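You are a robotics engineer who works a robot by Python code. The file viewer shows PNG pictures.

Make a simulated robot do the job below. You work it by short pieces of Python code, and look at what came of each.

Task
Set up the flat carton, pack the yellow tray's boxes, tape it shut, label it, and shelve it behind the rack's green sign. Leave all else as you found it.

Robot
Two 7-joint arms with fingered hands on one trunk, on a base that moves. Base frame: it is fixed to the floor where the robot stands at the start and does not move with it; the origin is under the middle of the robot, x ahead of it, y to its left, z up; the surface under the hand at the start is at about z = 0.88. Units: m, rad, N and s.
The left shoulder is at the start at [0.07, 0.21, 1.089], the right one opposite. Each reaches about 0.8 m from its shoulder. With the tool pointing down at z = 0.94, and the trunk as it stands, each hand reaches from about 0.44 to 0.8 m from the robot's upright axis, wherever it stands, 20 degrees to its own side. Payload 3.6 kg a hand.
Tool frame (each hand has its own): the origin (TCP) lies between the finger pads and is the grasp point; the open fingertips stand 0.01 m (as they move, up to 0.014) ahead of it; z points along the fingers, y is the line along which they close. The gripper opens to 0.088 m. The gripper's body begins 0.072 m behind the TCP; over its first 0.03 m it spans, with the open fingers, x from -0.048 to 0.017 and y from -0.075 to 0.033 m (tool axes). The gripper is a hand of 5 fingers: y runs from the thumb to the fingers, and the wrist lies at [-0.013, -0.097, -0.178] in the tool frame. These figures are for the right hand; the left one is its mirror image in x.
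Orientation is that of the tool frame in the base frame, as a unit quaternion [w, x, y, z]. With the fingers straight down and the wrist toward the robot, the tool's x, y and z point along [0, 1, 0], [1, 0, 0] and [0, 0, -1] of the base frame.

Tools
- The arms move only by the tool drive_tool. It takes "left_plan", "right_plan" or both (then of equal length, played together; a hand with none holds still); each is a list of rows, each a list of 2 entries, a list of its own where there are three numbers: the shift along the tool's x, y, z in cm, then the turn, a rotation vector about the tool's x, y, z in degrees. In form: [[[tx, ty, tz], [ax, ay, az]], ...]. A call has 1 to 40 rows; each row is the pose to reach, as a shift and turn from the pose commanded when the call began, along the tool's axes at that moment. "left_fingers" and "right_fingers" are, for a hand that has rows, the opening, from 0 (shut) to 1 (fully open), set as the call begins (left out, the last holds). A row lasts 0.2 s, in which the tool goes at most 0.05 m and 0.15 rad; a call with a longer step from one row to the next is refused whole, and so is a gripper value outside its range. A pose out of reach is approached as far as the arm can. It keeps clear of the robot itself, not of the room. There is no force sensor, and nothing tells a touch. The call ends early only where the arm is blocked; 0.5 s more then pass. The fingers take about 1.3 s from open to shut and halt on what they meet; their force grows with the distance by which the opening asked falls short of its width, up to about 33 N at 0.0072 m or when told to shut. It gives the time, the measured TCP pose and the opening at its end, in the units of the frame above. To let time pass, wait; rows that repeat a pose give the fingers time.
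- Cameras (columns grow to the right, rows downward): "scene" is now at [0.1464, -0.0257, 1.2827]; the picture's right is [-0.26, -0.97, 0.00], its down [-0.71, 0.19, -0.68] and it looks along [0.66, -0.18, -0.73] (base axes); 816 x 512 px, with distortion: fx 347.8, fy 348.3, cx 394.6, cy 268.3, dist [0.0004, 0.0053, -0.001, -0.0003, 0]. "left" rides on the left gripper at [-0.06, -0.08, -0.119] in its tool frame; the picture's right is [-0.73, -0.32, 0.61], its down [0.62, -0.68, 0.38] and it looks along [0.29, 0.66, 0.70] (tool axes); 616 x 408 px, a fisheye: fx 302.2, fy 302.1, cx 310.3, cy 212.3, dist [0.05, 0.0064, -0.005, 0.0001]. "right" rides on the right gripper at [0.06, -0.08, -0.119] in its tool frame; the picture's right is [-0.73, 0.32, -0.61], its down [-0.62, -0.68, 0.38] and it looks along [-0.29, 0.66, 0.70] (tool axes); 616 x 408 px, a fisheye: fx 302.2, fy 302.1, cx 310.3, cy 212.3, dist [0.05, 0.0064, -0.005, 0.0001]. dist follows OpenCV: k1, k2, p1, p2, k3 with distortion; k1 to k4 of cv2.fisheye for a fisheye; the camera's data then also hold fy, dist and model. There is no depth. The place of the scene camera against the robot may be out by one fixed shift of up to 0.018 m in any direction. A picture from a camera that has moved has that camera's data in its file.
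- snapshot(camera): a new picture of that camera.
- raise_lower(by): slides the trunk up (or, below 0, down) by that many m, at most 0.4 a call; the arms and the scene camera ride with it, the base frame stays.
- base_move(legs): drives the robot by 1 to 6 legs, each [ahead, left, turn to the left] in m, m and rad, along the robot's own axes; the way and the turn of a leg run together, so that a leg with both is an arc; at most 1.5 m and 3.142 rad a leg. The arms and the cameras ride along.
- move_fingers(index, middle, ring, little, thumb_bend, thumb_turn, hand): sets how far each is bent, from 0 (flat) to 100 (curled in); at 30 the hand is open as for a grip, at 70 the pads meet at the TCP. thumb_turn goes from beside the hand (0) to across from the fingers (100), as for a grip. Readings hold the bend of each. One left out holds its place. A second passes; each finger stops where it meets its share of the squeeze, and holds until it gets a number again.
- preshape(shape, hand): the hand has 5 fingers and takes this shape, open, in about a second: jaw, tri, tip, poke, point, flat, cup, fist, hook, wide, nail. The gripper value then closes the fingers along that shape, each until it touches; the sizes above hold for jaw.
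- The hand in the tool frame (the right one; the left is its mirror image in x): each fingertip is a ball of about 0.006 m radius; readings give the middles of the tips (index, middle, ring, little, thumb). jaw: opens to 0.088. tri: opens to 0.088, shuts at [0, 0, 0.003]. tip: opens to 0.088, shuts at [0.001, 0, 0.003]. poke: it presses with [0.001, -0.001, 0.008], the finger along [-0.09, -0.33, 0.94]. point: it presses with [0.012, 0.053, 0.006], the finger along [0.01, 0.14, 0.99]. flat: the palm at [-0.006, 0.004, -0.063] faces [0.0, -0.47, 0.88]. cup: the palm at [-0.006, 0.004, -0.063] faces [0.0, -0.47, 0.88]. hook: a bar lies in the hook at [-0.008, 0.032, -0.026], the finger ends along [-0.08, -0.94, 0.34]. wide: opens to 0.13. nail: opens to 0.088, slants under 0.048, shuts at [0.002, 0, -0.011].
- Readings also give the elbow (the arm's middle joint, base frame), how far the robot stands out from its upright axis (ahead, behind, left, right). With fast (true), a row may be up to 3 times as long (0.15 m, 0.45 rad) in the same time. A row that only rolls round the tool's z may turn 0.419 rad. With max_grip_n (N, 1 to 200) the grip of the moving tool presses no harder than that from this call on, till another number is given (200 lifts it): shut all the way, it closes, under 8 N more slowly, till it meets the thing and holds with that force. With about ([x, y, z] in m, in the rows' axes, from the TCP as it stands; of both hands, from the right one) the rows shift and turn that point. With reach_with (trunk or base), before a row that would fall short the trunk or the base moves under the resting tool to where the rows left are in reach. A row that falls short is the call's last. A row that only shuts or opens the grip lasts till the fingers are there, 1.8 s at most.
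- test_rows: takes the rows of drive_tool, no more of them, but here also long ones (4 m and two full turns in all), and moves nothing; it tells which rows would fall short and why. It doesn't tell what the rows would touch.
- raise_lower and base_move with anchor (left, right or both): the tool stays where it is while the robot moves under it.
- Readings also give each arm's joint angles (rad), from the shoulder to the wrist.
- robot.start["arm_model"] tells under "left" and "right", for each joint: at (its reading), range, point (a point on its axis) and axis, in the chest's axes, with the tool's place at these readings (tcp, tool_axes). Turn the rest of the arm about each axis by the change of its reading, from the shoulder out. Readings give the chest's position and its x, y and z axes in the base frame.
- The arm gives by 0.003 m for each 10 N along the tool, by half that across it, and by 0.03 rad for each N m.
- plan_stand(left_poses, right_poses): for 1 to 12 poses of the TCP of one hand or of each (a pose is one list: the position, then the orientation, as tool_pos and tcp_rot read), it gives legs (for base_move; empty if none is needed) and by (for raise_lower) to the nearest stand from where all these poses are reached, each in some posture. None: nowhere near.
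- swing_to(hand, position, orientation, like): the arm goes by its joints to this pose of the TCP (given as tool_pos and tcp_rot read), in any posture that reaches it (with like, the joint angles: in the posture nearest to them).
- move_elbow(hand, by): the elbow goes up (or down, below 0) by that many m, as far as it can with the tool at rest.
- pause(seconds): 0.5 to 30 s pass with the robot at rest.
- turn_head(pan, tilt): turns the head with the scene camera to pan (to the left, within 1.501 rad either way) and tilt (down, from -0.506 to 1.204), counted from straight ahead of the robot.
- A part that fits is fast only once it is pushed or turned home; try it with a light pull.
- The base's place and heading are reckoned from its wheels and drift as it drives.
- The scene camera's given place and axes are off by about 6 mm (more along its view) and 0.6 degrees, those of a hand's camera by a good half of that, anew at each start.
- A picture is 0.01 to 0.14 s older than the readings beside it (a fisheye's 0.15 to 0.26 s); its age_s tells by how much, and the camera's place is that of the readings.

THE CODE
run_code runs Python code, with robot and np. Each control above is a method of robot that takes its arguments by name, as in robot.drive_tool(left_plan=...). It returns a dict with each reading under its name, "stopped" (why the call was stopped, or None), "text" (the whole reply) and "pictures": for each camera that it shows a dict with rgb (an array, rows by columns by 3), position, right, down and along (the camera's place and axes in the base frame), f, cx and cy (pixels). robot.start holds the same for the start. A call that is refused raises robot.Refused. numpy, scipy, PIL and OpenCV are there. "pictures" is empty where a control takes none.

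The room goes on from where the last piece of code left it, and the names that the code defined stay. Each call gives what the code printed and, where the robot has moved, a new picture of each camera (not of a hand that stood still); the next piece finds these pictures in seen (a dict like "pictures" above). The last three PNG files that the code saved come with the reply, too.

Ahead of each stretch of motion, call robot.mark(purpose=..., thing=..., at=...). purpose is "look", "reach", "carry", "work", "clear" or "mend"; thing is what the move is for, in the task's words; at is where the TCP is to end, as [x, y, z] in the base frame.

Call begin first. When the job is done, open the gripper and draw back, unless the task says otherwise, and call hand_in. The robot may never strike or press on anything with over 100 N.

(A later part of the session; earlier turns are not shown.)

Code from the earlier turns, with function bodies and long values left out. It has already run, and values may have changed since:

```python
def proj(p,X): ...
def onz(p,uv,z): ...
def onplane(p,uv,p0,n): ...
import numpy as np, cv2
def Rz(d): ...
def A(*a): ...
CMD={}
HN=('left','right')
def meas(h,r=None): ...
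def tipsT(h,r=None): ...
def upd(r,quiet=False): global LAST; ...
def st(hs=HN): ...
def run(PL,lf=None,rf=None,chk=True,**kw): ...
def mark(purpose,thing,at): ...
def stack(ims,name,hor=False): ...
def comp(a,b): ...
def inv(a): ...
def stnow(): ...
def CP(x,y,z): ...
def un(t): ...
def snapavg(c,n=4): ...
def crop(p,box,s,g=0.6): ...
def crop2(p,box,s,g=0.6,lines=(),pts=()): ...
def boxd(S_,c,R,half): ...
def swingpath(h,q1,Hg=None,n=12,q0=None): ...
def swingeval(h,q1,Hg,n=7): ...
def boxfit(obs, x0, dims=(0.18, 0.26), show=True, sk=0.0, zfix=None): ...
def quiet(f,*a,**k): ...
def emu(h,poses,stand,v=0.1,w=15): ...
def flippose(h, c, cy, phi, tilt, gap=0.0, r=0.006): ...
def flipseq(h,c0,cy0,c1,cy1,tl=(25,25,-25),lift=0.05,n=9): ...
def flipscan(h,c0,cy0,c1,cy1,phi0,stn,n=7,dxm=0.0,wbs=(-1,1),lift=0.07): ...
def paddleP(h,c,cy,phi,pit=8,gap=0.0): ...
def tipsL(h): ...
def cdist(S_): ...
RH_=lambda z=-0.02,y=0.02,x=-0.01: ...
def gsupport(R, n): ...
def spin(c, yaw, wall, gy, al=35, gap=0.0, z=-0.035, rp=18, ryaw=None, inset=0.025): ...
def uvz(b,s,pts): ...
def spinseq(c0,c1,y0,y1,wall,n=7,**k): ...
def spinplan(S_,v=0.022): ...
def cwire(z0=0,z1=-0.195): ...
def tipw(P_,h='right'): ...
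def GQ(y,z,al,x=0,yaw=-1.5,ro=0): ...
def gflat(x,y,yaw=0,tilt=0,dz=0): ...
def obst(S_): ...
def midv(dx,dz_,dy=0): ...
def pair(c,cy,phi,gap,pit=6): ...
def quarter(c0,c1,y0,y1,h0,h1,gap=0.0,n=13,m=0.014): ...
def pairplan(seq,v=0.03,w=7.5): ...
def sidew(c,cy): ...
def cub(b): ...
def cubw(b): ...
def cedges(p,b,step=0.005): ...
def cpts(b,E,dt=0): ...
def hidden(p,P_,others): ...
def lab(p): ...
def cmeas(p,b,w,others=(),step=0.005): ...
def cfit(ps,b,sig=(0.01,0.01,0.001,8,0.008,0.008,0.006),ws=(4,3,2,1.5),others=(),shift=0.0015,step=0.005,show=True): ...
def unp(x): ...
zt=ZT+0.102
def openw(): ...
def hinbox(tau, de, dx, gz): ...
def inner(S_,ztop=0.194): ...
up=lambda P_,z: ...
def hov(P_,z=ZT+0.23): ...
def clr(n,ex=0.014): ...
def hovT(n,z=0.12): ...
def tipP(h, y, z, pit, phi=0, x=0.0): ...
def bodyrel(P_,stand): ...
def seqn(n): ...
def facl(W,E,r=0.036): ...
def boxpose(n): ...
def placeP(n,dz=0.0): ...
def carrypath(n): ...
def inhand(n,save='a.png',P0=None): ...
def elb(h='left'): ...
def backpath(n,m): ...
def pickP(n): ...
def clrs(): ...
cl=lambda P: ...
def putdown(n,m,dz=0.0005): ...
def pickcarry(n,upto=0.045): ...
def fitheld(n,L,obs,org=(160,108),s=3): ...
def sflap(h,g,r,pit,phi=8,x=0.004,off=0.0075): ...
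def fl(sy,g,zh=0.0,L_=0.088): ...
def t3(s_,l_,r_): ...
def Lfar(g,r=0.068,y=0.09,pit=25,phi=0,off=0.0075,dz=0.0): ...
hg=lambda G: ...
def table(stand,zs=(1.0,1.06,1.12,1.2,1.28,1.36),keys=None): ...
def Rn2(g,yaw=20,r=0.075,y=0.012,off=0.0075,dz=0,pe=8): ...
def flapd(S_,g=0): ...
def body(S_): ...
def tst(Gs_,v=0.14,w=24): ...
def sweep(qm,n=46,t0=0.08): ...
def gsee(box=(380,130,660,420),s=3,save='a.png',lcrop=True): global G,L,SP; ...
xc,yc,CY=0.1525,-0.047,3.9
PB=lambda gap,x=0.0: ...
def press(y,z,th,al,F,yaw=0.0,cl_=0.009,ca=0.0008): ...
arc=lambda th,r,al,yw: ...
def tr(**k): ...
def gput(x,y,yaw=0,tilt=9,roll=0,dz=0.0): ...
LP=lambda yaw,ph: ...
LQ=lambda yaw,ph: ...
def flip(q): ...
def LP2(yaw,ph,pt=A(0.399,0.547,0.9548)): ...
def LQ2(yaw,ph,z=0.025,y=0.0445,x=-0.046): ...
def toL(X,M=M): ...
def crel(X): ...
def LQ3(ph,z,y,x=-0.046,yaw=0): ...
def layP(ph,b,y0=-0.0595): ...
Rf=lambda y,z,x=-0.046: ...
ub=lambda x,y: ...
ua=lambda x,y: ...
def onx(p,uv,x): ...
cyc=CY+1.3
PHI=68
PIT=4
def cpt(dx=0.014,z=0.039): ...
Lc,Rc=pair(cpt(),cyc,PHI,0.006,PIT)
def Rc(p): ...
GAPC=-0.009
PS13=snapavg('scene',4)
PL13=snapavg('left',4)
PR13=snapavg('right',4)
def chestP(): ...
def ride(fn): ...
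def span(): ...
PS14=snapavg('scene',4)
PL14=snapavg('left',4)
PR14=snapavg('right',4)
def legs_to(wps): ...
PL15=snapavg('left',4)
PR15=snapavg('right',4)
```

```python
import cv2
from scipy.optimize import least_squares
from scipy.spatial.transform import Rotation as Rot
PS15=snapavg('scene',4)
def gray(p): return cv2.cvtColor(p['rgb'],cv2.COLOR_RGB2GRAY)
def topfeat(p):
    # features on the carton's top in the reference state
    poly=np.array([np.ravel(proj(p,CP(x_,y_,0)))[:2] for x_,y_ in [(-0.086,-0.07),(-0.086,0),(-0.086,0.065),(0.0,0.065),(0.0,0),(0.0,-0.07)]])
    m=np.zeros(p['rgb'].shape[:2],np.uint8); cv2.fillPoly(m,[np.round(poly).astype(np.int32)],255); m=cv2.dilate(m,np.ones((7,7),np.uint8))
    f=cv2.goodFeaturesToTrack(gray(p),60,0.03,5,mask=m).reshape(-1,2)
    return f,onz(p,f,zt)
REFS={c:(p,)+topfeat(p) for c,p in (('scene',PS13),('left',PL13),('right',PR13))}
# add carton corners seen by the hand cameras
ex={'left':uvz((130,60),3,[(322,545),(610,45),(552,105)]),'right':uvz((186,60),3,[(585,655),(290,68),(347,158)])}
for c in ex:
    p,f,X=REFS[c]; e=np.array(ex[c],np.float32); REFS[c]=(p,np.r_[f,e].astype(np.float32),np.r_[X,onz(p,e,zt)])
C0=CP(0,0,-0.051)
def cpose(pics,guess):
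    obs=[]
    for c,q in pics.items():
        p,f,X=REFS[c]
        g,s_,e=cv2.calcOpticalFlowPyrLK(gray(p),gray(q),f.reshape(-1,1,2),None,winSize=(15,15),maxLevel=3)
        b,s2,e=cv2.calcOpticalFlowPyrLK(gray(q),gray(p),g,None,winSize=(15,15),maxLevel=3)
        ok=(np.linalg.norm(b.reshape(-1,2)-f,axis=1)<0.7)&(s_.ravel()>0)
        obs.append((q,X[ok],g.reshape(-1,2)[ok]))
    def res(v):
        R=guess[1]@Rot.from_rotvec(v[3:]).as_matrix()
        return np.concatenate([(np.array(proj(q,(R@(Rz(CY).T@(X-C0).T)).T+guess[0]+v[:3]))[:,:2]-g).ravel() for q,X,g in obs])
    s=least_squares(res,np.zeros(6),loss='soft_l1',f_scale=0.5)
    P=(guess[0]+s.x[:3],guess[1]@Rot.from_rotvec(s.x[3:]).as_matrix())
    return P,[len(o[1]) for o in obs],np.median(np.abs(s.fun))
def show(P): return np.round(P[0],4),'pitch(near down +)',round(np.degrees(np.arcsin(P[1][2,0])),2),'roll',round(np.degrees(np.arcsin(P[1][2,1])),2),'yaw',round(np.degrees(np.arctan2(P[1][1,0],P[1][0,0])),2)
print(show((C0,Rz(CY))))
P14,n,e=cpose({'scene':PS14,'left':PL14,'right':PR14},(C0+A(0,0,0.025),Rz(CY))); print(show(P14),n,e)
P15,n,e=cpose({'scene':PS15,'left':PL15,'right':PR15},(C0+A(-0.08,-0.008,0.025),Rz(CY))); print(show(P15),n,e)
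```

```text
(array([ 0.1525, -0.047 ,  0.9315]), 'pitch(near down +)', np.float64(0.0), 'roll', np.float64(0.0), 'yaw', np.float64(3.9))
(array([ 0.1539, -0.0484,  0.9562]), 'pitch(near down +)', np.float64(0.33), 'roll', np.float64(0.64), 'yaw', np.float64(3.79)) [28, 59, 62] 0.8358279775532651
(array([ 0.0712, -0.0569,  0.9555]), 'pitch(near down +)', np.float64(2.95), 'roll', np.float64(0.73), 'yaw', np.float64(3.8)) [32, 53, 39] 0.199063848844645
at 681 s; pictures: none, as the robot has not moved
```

```python
upd(robot.pause(seconds=2.0))
st()
PS16=snapavg('scene',3); PL16=snapavg('left',3); PR16=snapavg('right',3)
P16,n,e=cpose({'scene':PS16,'left':PL16,'right':PR16},P15); print(show(P16),n,e)
for h in ('left','right'): print(h,np.round([P16[1].T@(t-P16[0])+A(0,0,0.051) for t in tipsT(h)],4).tolist())
stack([crop(PL16,(130,60,430,360),3,0.6),crop(PR16,(186,60,486,360),3,0.6)],'b.png',True)
```

```text
left p [0.012  0.0225 0.9826] err mm [-2.5 11.2 -2.3] deg [1.2 0.5 2.5] w 0.0806 bend [0.0, 0.0, 0.0, 0.0, 72.0, 0.0] 
   q [-0.18, 0.284, -0.26, 2.004, 0.485, -0.545, 1.475] elbow [-0.447  0.19   1.017]
right p [ 0.0266 -0.1411  0.9821] err mm [-0.9 -9.2 -2.8] deg [-1.1  0.6 -2.6] w 0.0001 bend [0.0, 0.0, 0.0, 0.0, 70.0, 0.0] 
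   q [0.017, 0.677, -0.642, 2.007, -0.099, -0.445, 2.436] elbow [-0.324 -0.484  1.061]
chest [-0.4554 -0.1031  1.3105] t 683.4
(array([ 0.0703, -0.0556,  0.9557]), 'pitch(near down +)', np.float64(3.71), 'roll', np.float64(0.89), 'yaw', np.float64(3.73)) [31, 45, 42] 0.5339098705886727
left [[0.0081, 0.1389, 0.061], [0.0087, 0.1388, 0.0401], [-0.0075, 0.138, 0.0269], [-0.0337, 0.1399, 0.0185], [-0.0169, 0.1408, 0.0951]]
right [[0.0146, -0.1367, 0.0632], [0.0149, -0.1348, 0.0425], [-0.0009, -0.1368, 0.0298], [-0.0282, -0.1391, 0.0213], [-0.0093, -0.1379, 0.1027]]
at 683 s; pictures: scene, right, left, b.png
```

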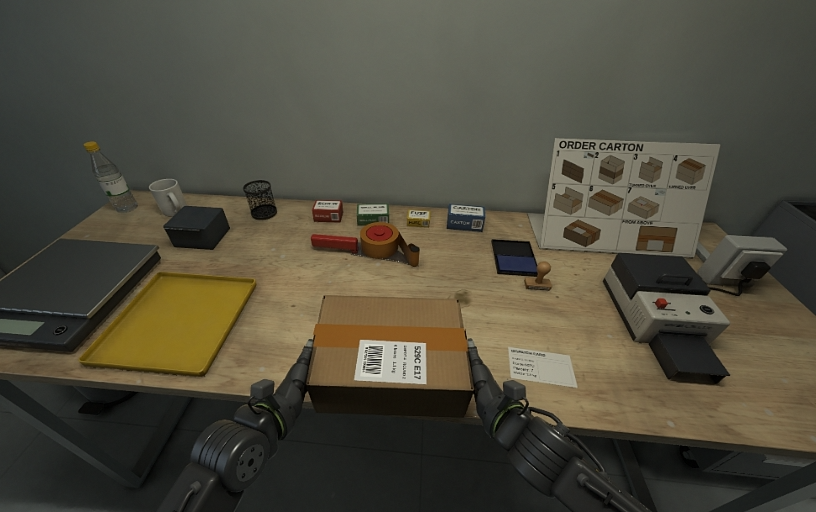

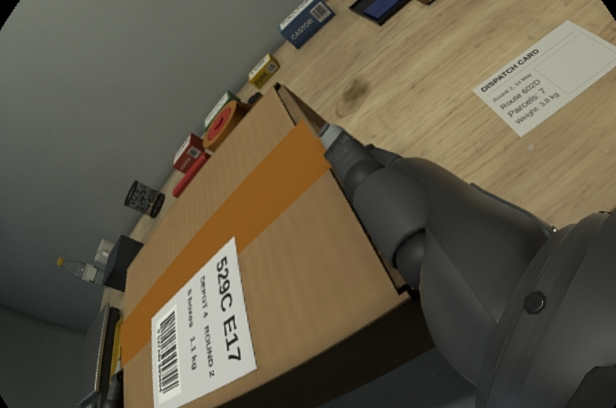

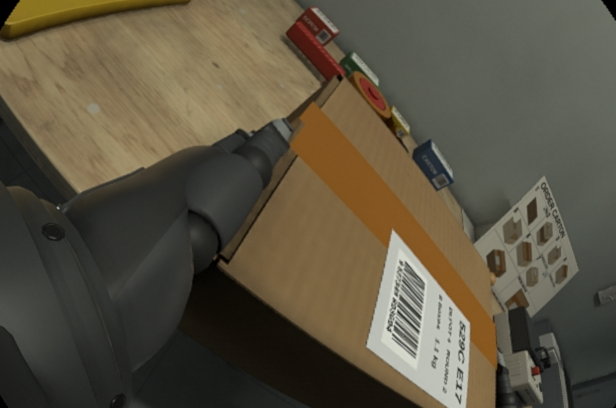

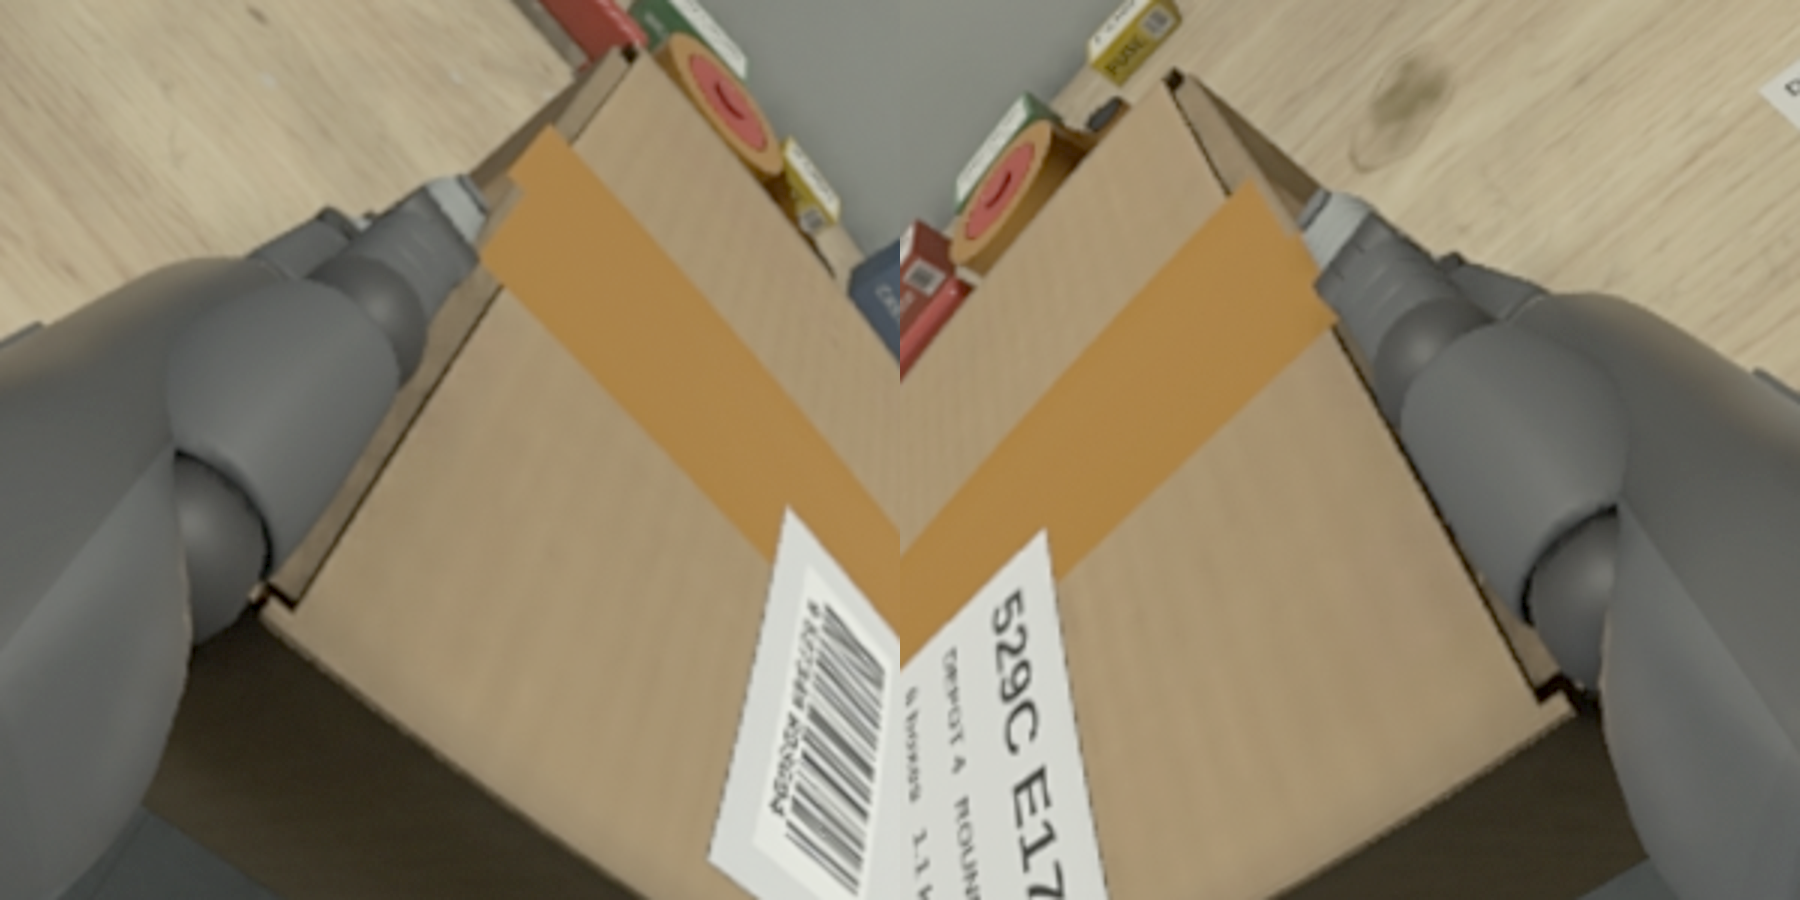

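```python
def palms(P):
    for h in ('left','right'):
        m=meas(h); s=1 if h=='right' else -1
        print(h,'palm',np.round(P[1].T@(m[0]+m[1]@A(-0.006*s,0.004,-0.063)-P[0])+A(0,0,0.051),4),'tip',np.round(P[1].T@(tipsT(h)[1]-P[0])+A(0,0,0.051),4))
palms(P16)
def regrip(pit0,gap0,pit1,gap1):
    a0=pair(cpt(),cyc,PHI,gap0,pit0); a1=pair(cpt(),cyc,PHI,gap1,pit1)
    return tuple(comp(CMD[h],comp(inv(p0),p1)) for h,p0,p1 in zip(('left','right'),a0,a1))
seq=[regrip(PIT,GAPC,PIT+(-1.0-PIT)*s,GAPC+0.002*s) for s in (0.34,0.67,1.0)]
mark('carry','carton',A(-1.9,0.0,0.73))
run(pairplan(seq)); PIT=-1.0; GAPC=GAPC+0.002
st()
PS17=snapavg('scene',3); PL17=snapavg('left',3); PR17=snapavg('right',3)
P17,n,e=cpose({'scene':PS17,'left':PL17,'right':PR17},P16); print(show(P17),n,e); palms(P17)
stack([crop(PL17,(130,60,430,360),3,0.6),crop(PR17,(186,60,486,360),3,0.6)],'b.png',True)
stack([crop2(PS17,(220,260,570,480),5,0.6)],'a.png')
```

```text
left palm [-0.0775  0.1397  0.085 ] tip [0.0087 0.1388 0.0401]
right palm [-0.0709 -0.1406  0.0882] tip [ 0.0149 -0.1348  0.0425]
left p [0.0157 0.0175 0.9817] err mm [-3.6 10.1 -1.5] deg [1.1 0.5 2.1] w 0.0806 bend [1.0, 1.0, 1.0, 0.0, 70.0, 0.0] 
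   q [-0.201, 0.187, -0.246, 2.018, 0.312, -0.572, 1.527] elbow [-0.45   0.159  1.01 ]
right p [ 0.0307 -0.1373  0.9817] err mm [ -0.7 -10.1  -1.5] deg [-0.8  0.8 -2.3] w 0.0001 bend [0.0, 1.0, 0.0, 0.0, 70.0, 0.0] 
   q [-0.014, 0.597, -0.611, 2.019, -0.182, -0.539, 2.428] elbow [-0.333 -0.46   1.048]
chest [-0.4555 -0.103   1.31  ] t 684.6
(array([ 0.0717, -0.0567,  0.9543]), 'pitch(near down +)', np.float64(4.94), 'roll', np.float64(1.19), 'yaw', np.float64(3.96)) [33, 22, 15] 0.2893935250461084
left palm [-0.0782  0.1339  0.0884] tip [0.0061 0.1374 0.0411]
right palm [-0.0715 -0.1332  0.0933] tip [ 0.0132 -0.1357  0.0455]
at 685 s; pictures: scene, right, left, b.png, a.png
```

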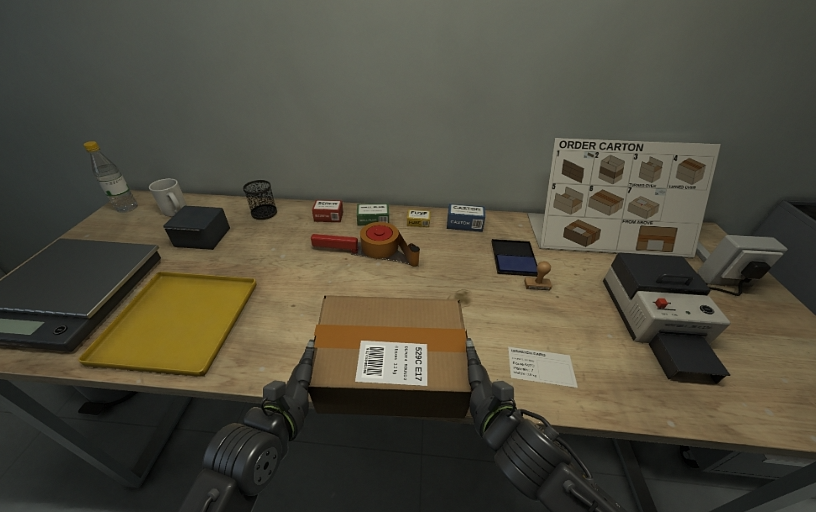

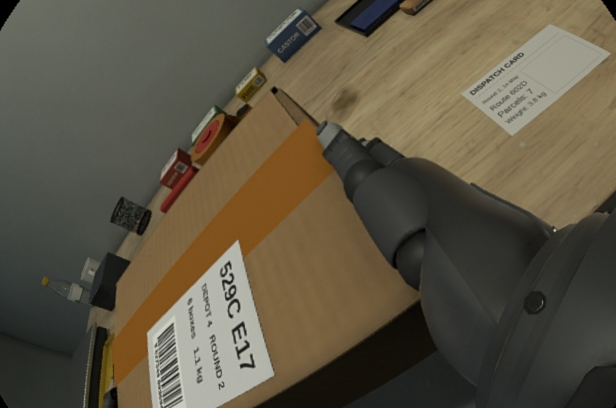

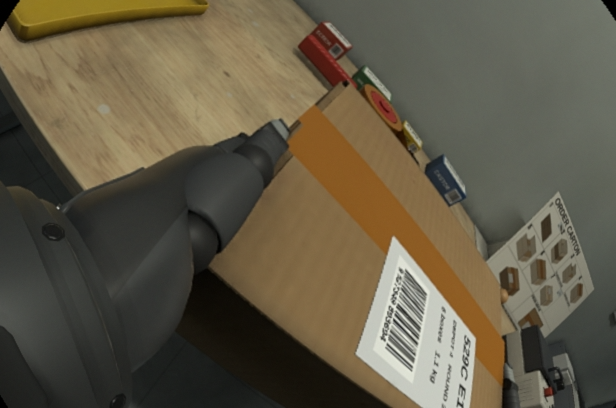

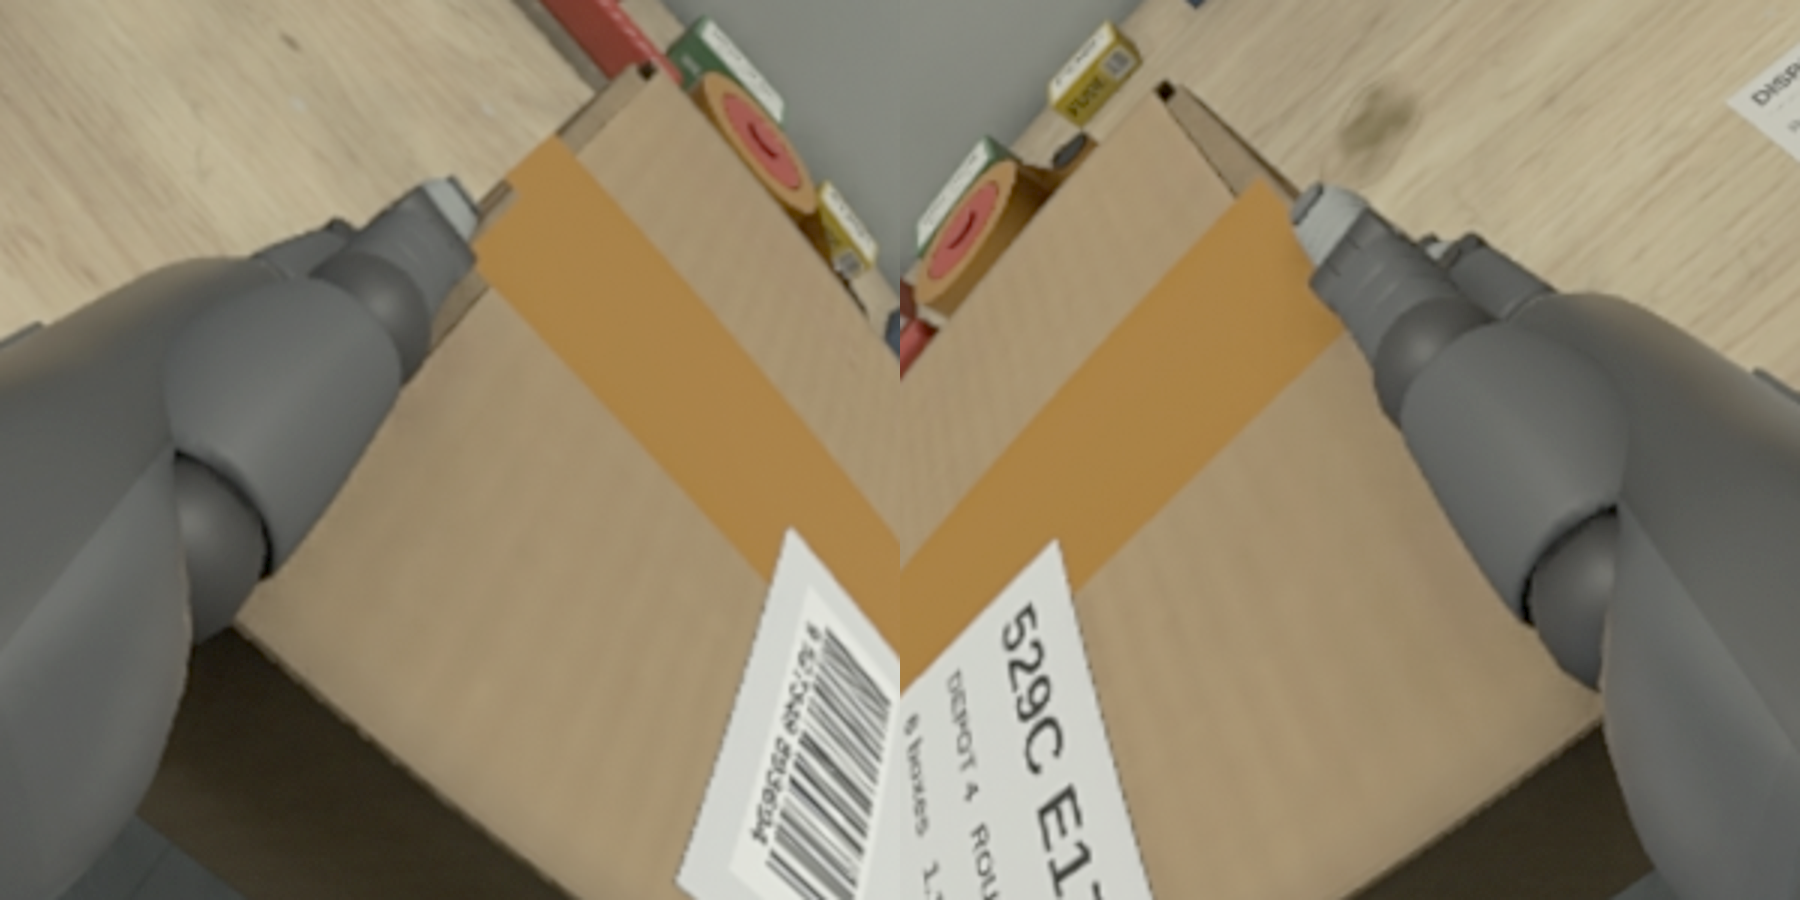

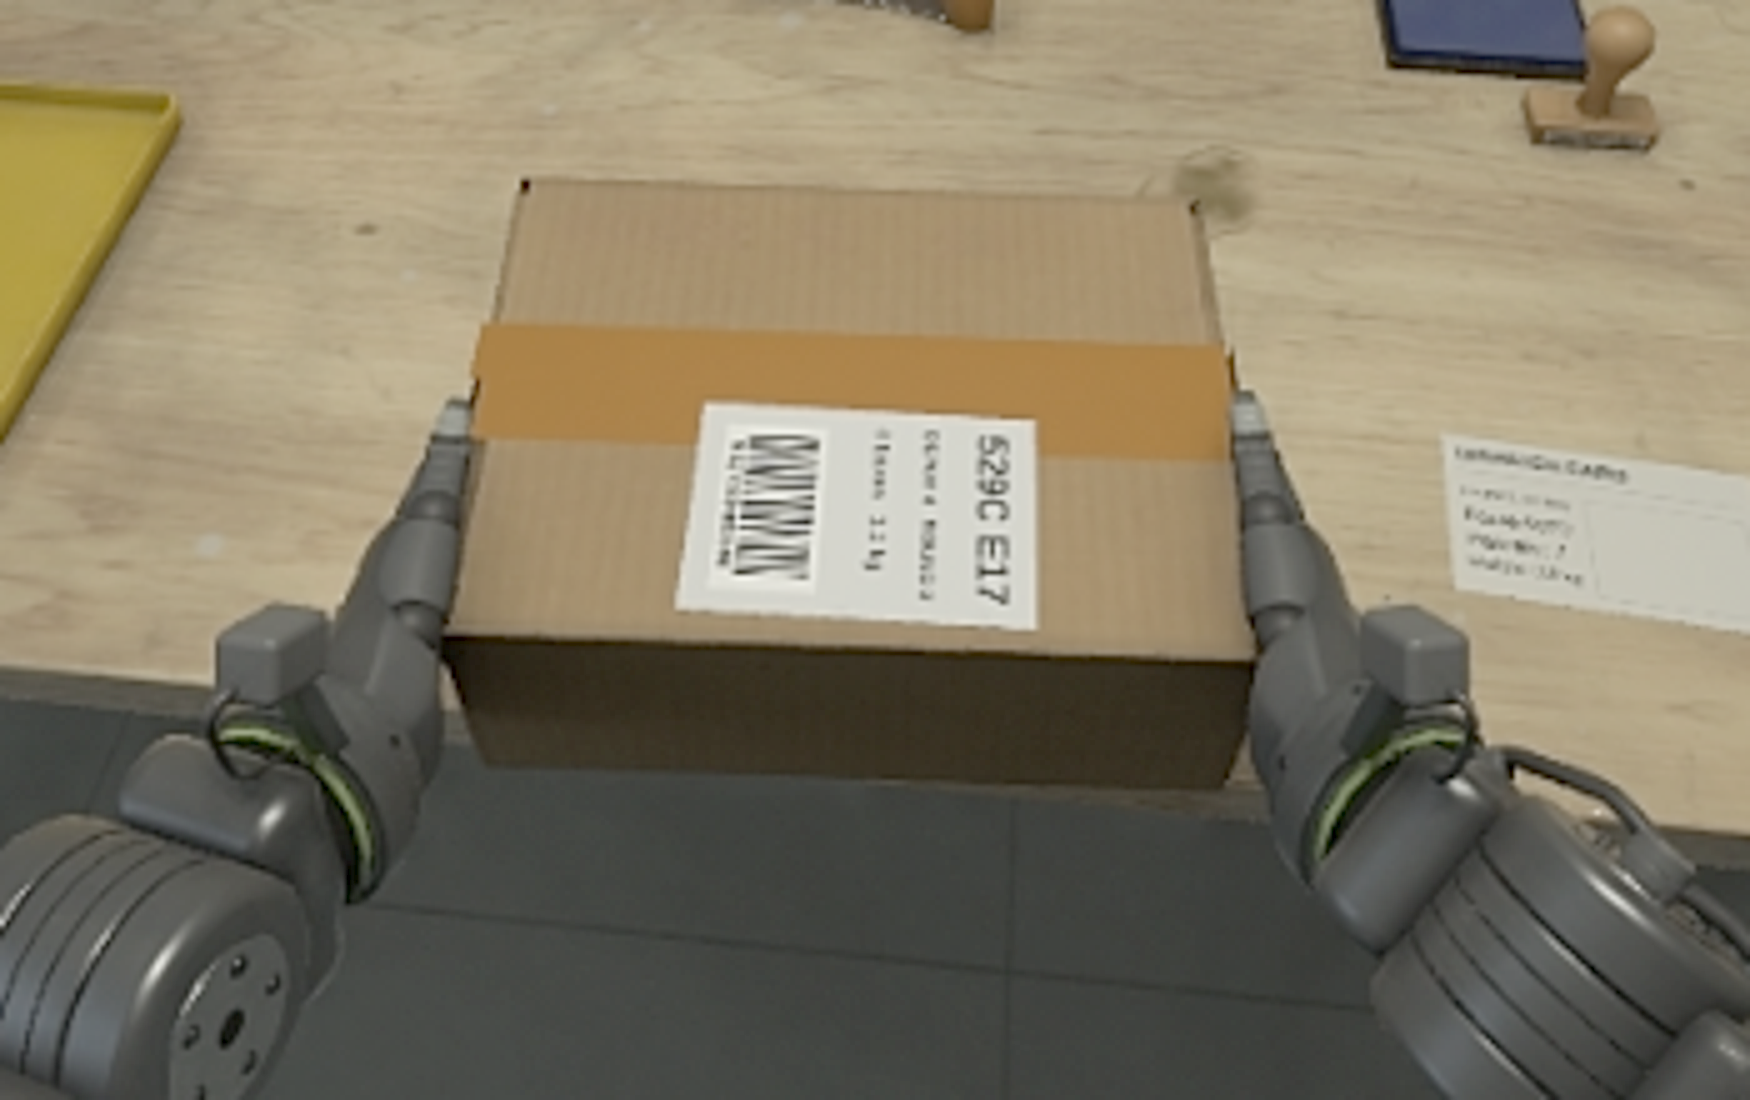

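```python
def mkrefs(P,pics):
    global REFS
    REFS={}
    top=P[0]+P[1]@A(0,0,0.051); nrm=P[1][:,2]
    for c,p in pics.items():
        poly=np.array([np.ravel(proj(p,top+P[1]@A(x_,y_,0)))[:2] for x_,y_ in [(-0.086,-0.07),(-0.086,0),(-0.086,0.065),(0.0,0.065),(0.0,0),(0.0,-0.07)]])
        m=np.zeros(p['rgb'].shape[:2],np.uint8); cv2.fillPoly(m,[np.round(poly).astype(np.int32)],255); m=cv2.dilate(m,np.ones((5,5),np.uint8))
        f=cv2.goodFeaturesToTrack(gray(p),60,0.03,5,mask=m).reshape(-1,2)
        X=np.array([np.ravel(onplane(p,u,top,nrm)) for u in f]); Xl=(P[1].T@(X-P[0]).T).T
        REFS[c]=(p,f,(Rz(CY)@Xl.T).T+C0)
mkrefs(P17,{'scene':PS17,'left':PL17,'right':PR17})
upd(robot.pause(seconds=3.0))
st()
PS18=snapavg('scene',3); PL18=snapavg('left',3); PR18=snapavg('right',3)
P18,n,e=cpose({'scene':PS18,'left':PL18,'right':PR18},P17); print(show(P18),n,e); palms(P18)
stack([crop(PL18,(130,60,430,360),3,0.6),crop(PR18,(186,60,486,360),3,0.6)],'b.png',True)
```

```text
left p [0.0159 0.0168 0.982 ] err mm [-3.3  9.4 -1.2] deg [1.  0.5 2.1] w 0.0 bend [0.0, 0.0, 0.0, 0.0, 70.0, 0.0] 
   q [-0.199, 0.188, -0.248, 2.018, 0.316, -0.574, 1.527] elbow [-0.447  0.156  1.007]
right p [ 0.0319 -0.1361  0.9809] err mm [ 0.5 -8.9 -2.3] deg [-0.9  0.6 -2.1] w 0.0001 bend [0.0, 1.0, 0.0, 0.0, 32.0, 1.0] 
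   q [-0.014, 0.595, -0.611, 2.019, -0.182, -0.536, 2.428] elbow [-0.333 -0.46   1.048]
chest [-0.4555 -0.1032  1.31  ] t 687.7
(array([ 0.0702, -0.0555,  0.953 ]), 'pitch(near down +)', np.float64(5.19), 'roll', np.float64(1.07), 'yaw', np.float64(3.94)) [32, 60, 60] 0.5852081979404034
left palm [-0.0763  0.1319  0.0904] tip [0.0076 0.1374 0.042 ]
right palm [-0.0684 -0.1336  0.0935] tip [ 0.0155 -0.1357  0.0457]
at 688 s; pictures: scene, left, b.png
```

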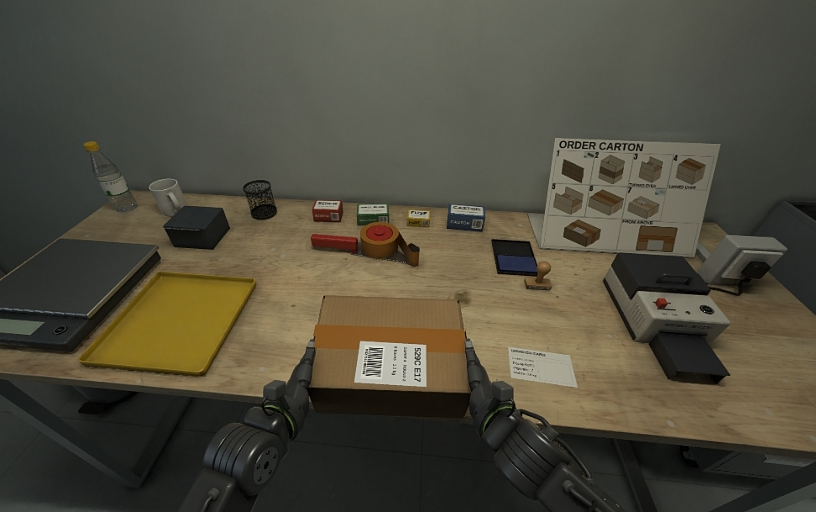

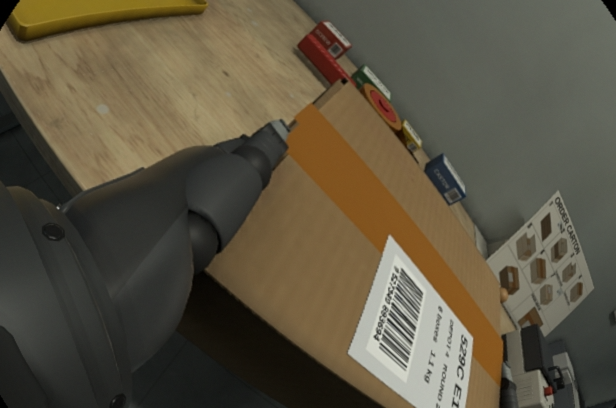

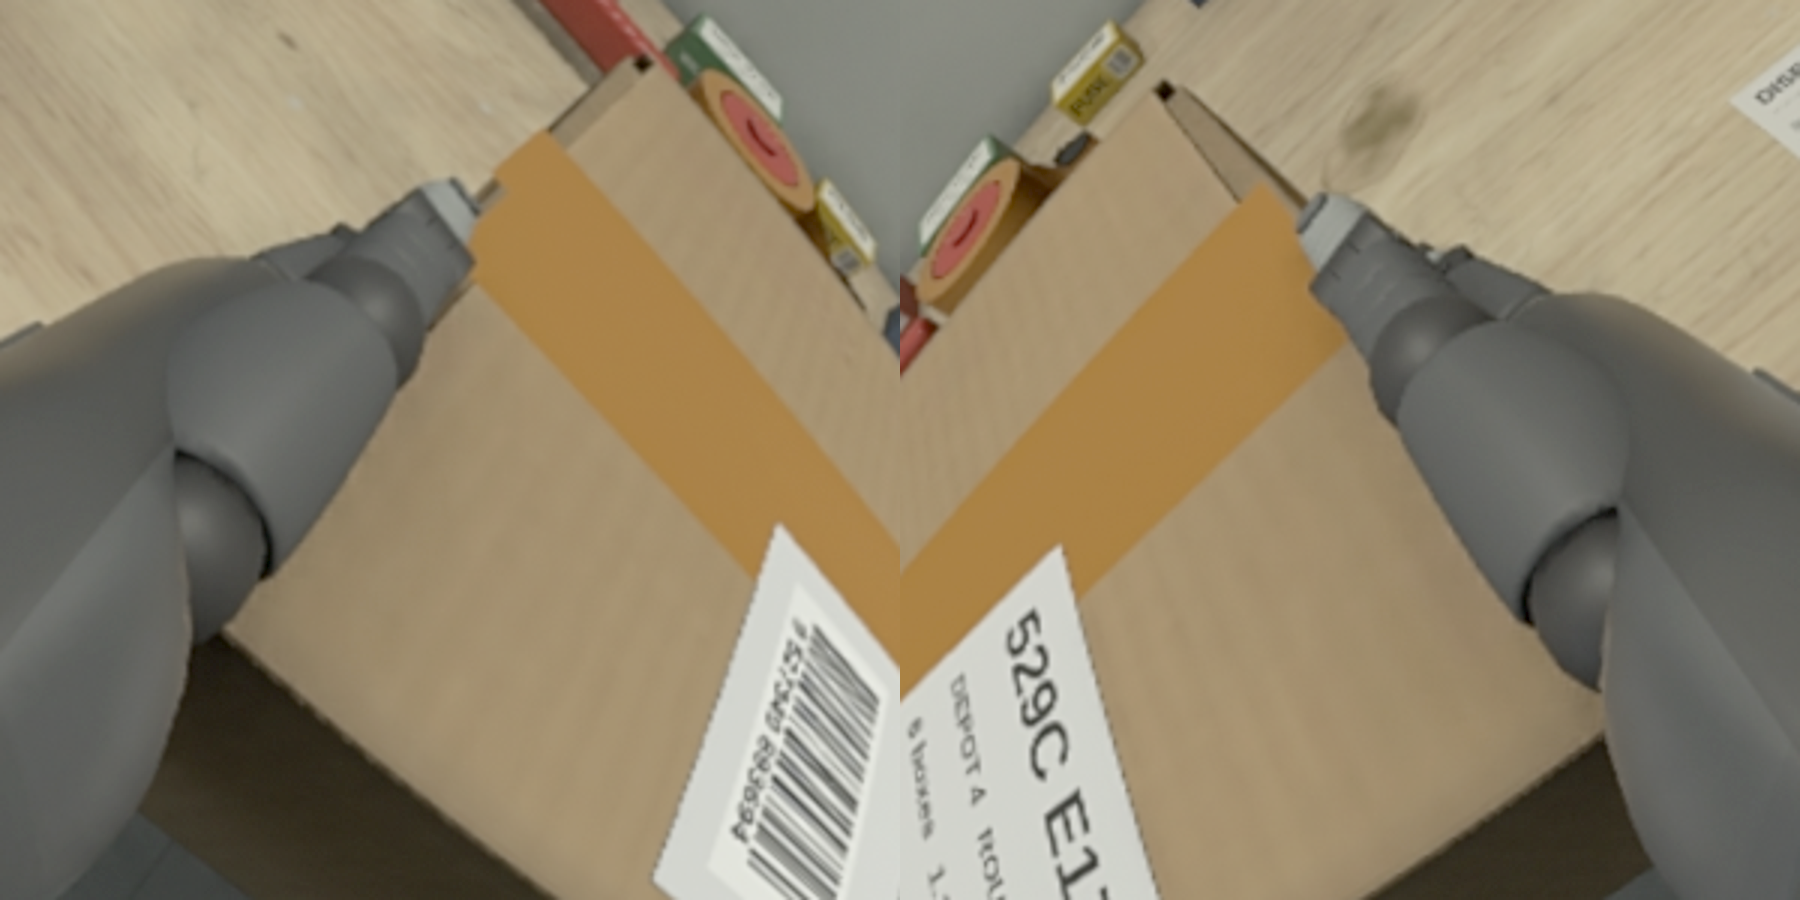

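```python
Hrel=comp(inv(chestP()),P18)
legs=legs_to([(-0.66,-0.115,-4),(-0.78,-0.03,-92),(-0.85,0.13,-180)]); print(legs)
mark('carry','carton',A(-1.91,0.13,0.74))
ride(lambda: robot.base_move(legs=legs))
st()
PS19=snapavg('scene',6); PL19=snapavg('left',4); PR19=snapavg('right',4)
P19,n,e=cpose({'scene':PS19,'left':PL19,'right':PR19},comp(chestP(),Hrel)); print(show(P19),n,e); palms(P19)
stack([crop(PS19,(0,0,816,512),2,0.6)],'a.png')
```

```text
[[-0.20489403280494864, -0.008939761712453686, -0.1679695208085452], [-0.15859833637078485, -0.035709064263365946, -1.53588974175501], [-0.06720506582244602, -0.1809929718596079, -1.53588974175501]]
stopped None stand [  -0.865    0.14  -179.978    1.31 ]
left p [-1.3476  0.0665  0.9815] err mm [ 0.8 -9.7 -1.9] deg [-1.4 -0.4  2.1] w 0.0806 bend [0.0, 1.0, 0.0, 0.0, 32.0, 0.0] 
   q [-0.199, 0.187, -0.246, 2.018, 0.309, -0.578, 1.525] elbow [-0.901 -0.123  1.008]
right p [-1.347   0.2228  0.9809] err mm [ 0.4 11.4 -2.5] deg [ 1.1 -0.9 -1.8] w 0.0808 bend [1.0, 0.0, 0.0, 1.0, 32.0, 0.0] 
   q [-0.01, 0.6, -0.614, 2.021, -0.178, -0.541, 2.426] elbow [-0.949  0.51   1.048]
chest [-0.8651  0.1399  1.3102] t 731.3
numpy/_core/fromnumeric.py:3860: RuntimeWarning: Mean of empty slice.
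  return _methods._mean(a, axis=axis, dtype=dtype,
numpy/_core/_methods.py:144: RuntimeWarning: invalid value encountered in scalar divide
  ret = ret.dtype.type(ret / rcount)
(array([-1.3929,  0.1438,  0.9532]), 'pitch(near down +)', np.float64(5.19), 'roll', np.float64(1.07), 'yaw', np.float64(178.33)) [0, 0, 0] nan
left palm [-0.0747  0.1319  0.0899] tip [0.0092 0.1376 0.0417]
right palm [-0.0681 -0.1362  0.0936] tip [ 0.0162 -0.1393  0.0461]
at 731 s; pictures: scene, right, left, a.png
```

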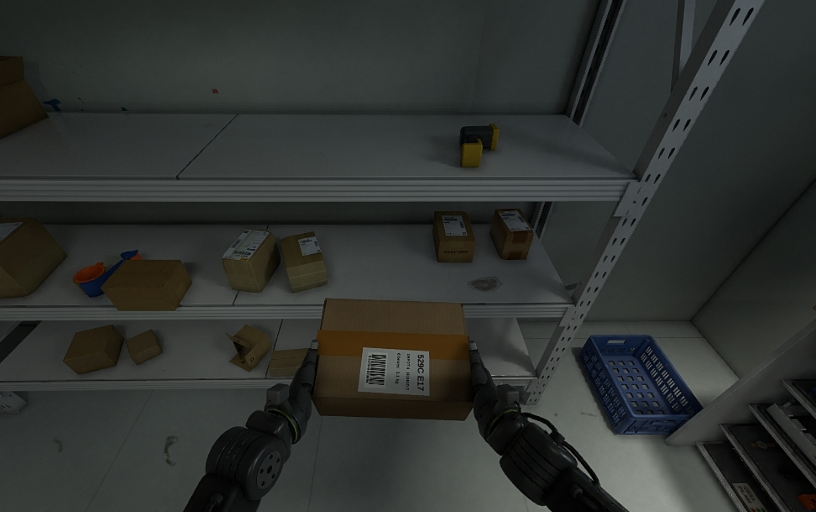

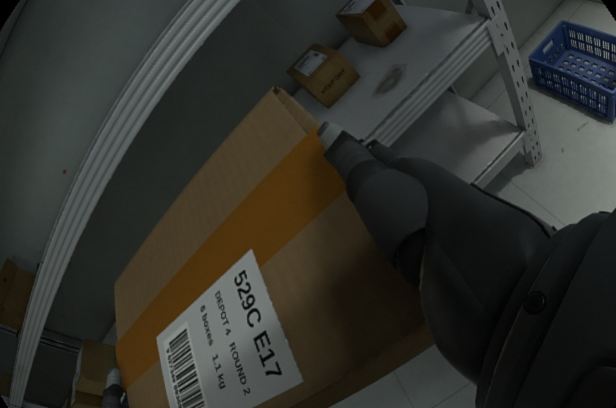

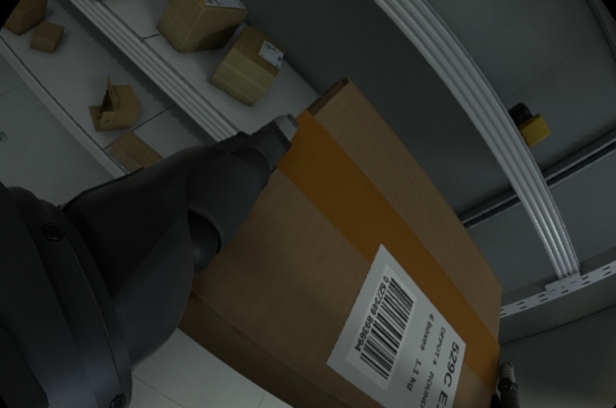

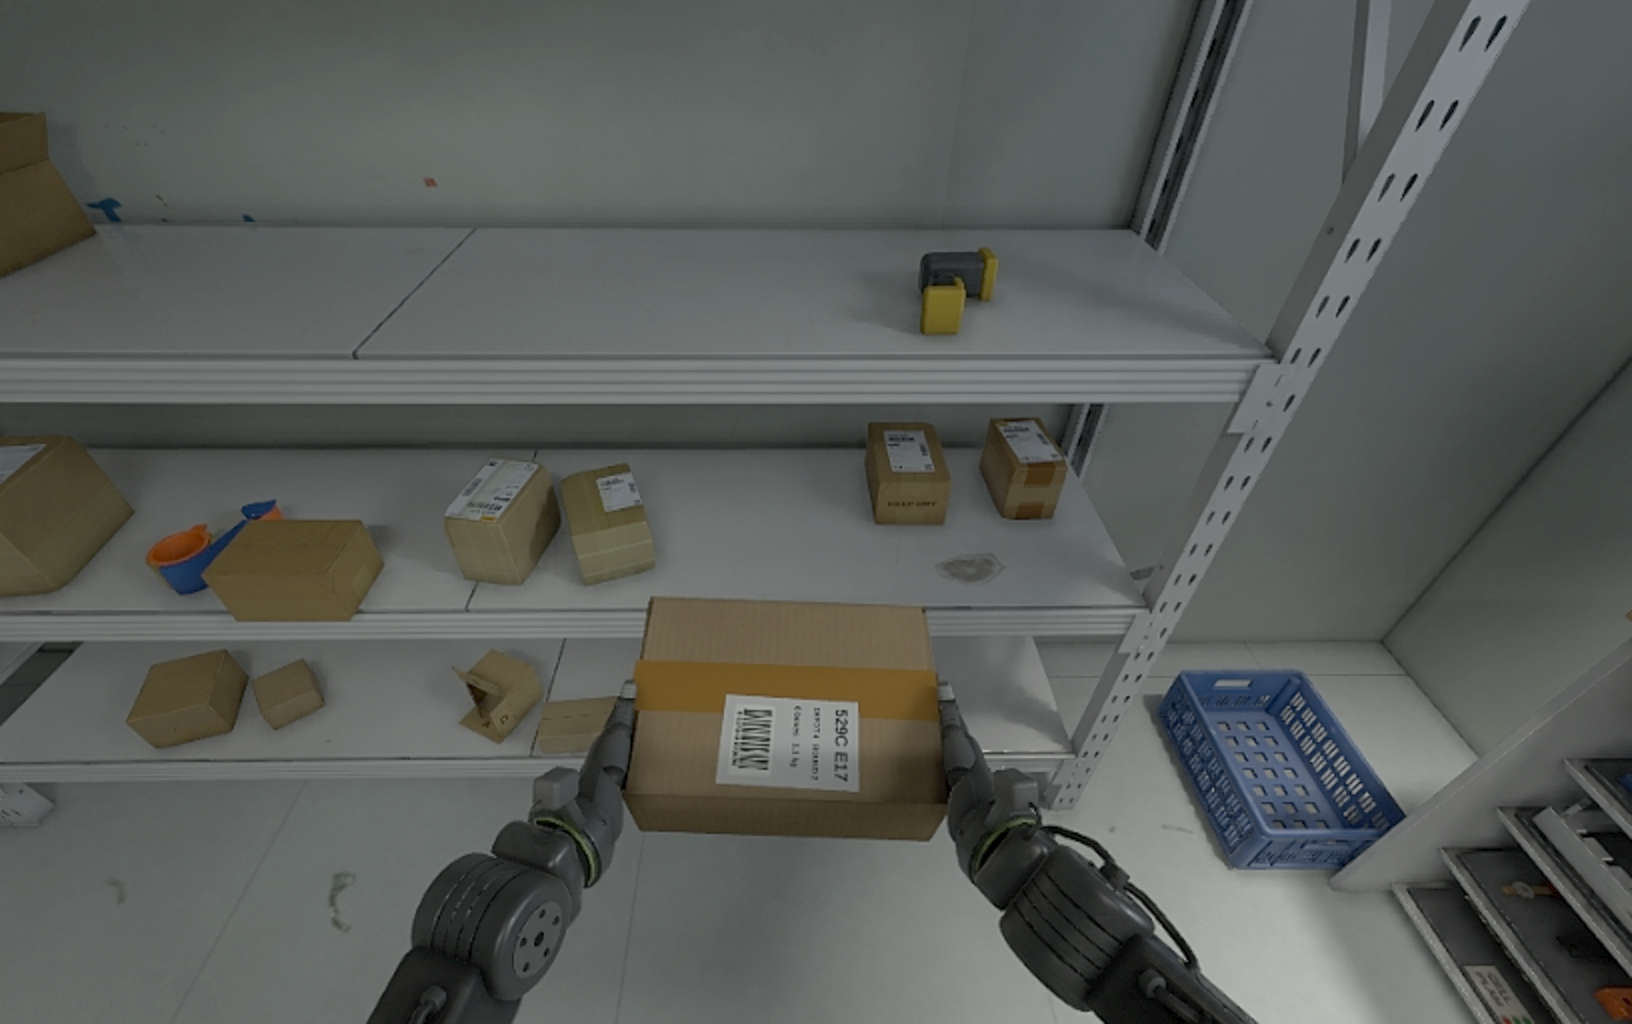

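```python
LBU=uvz((220,260),5,[(697,378),(1030,393),(1031,588),(667,570)])
LBL=np.array([crel(np.ravel(onz(PS13,u,zt)))+A(0,0,0.051) for u in LBU]); print(np.round(LBL,4))
def labquad(p,P,pad=22):
    uv=np.array(proj(p,(P[1]@LBL.T).T+P[0]))[:,:2]
    return uv
stack([crop(PS19,(290,280,500,430),9,0.55)],'a.png')
stack([crop(PL19,(160,60,520,408),5,0.55)],'b.png')
stack([crop(PR19,(96,60,456,408),5,0.55)],'c.png')
```

```text
[[-0.0069  0.0535  0.051 ]
 [-0.0096 -0.0628  0.051 ]
 [-0.0856 -0.0602  0.051 ]
 [-0.0829  0.0551  0.051 ]]
at 731 s; pictures: a.png, b.png, c.png
```

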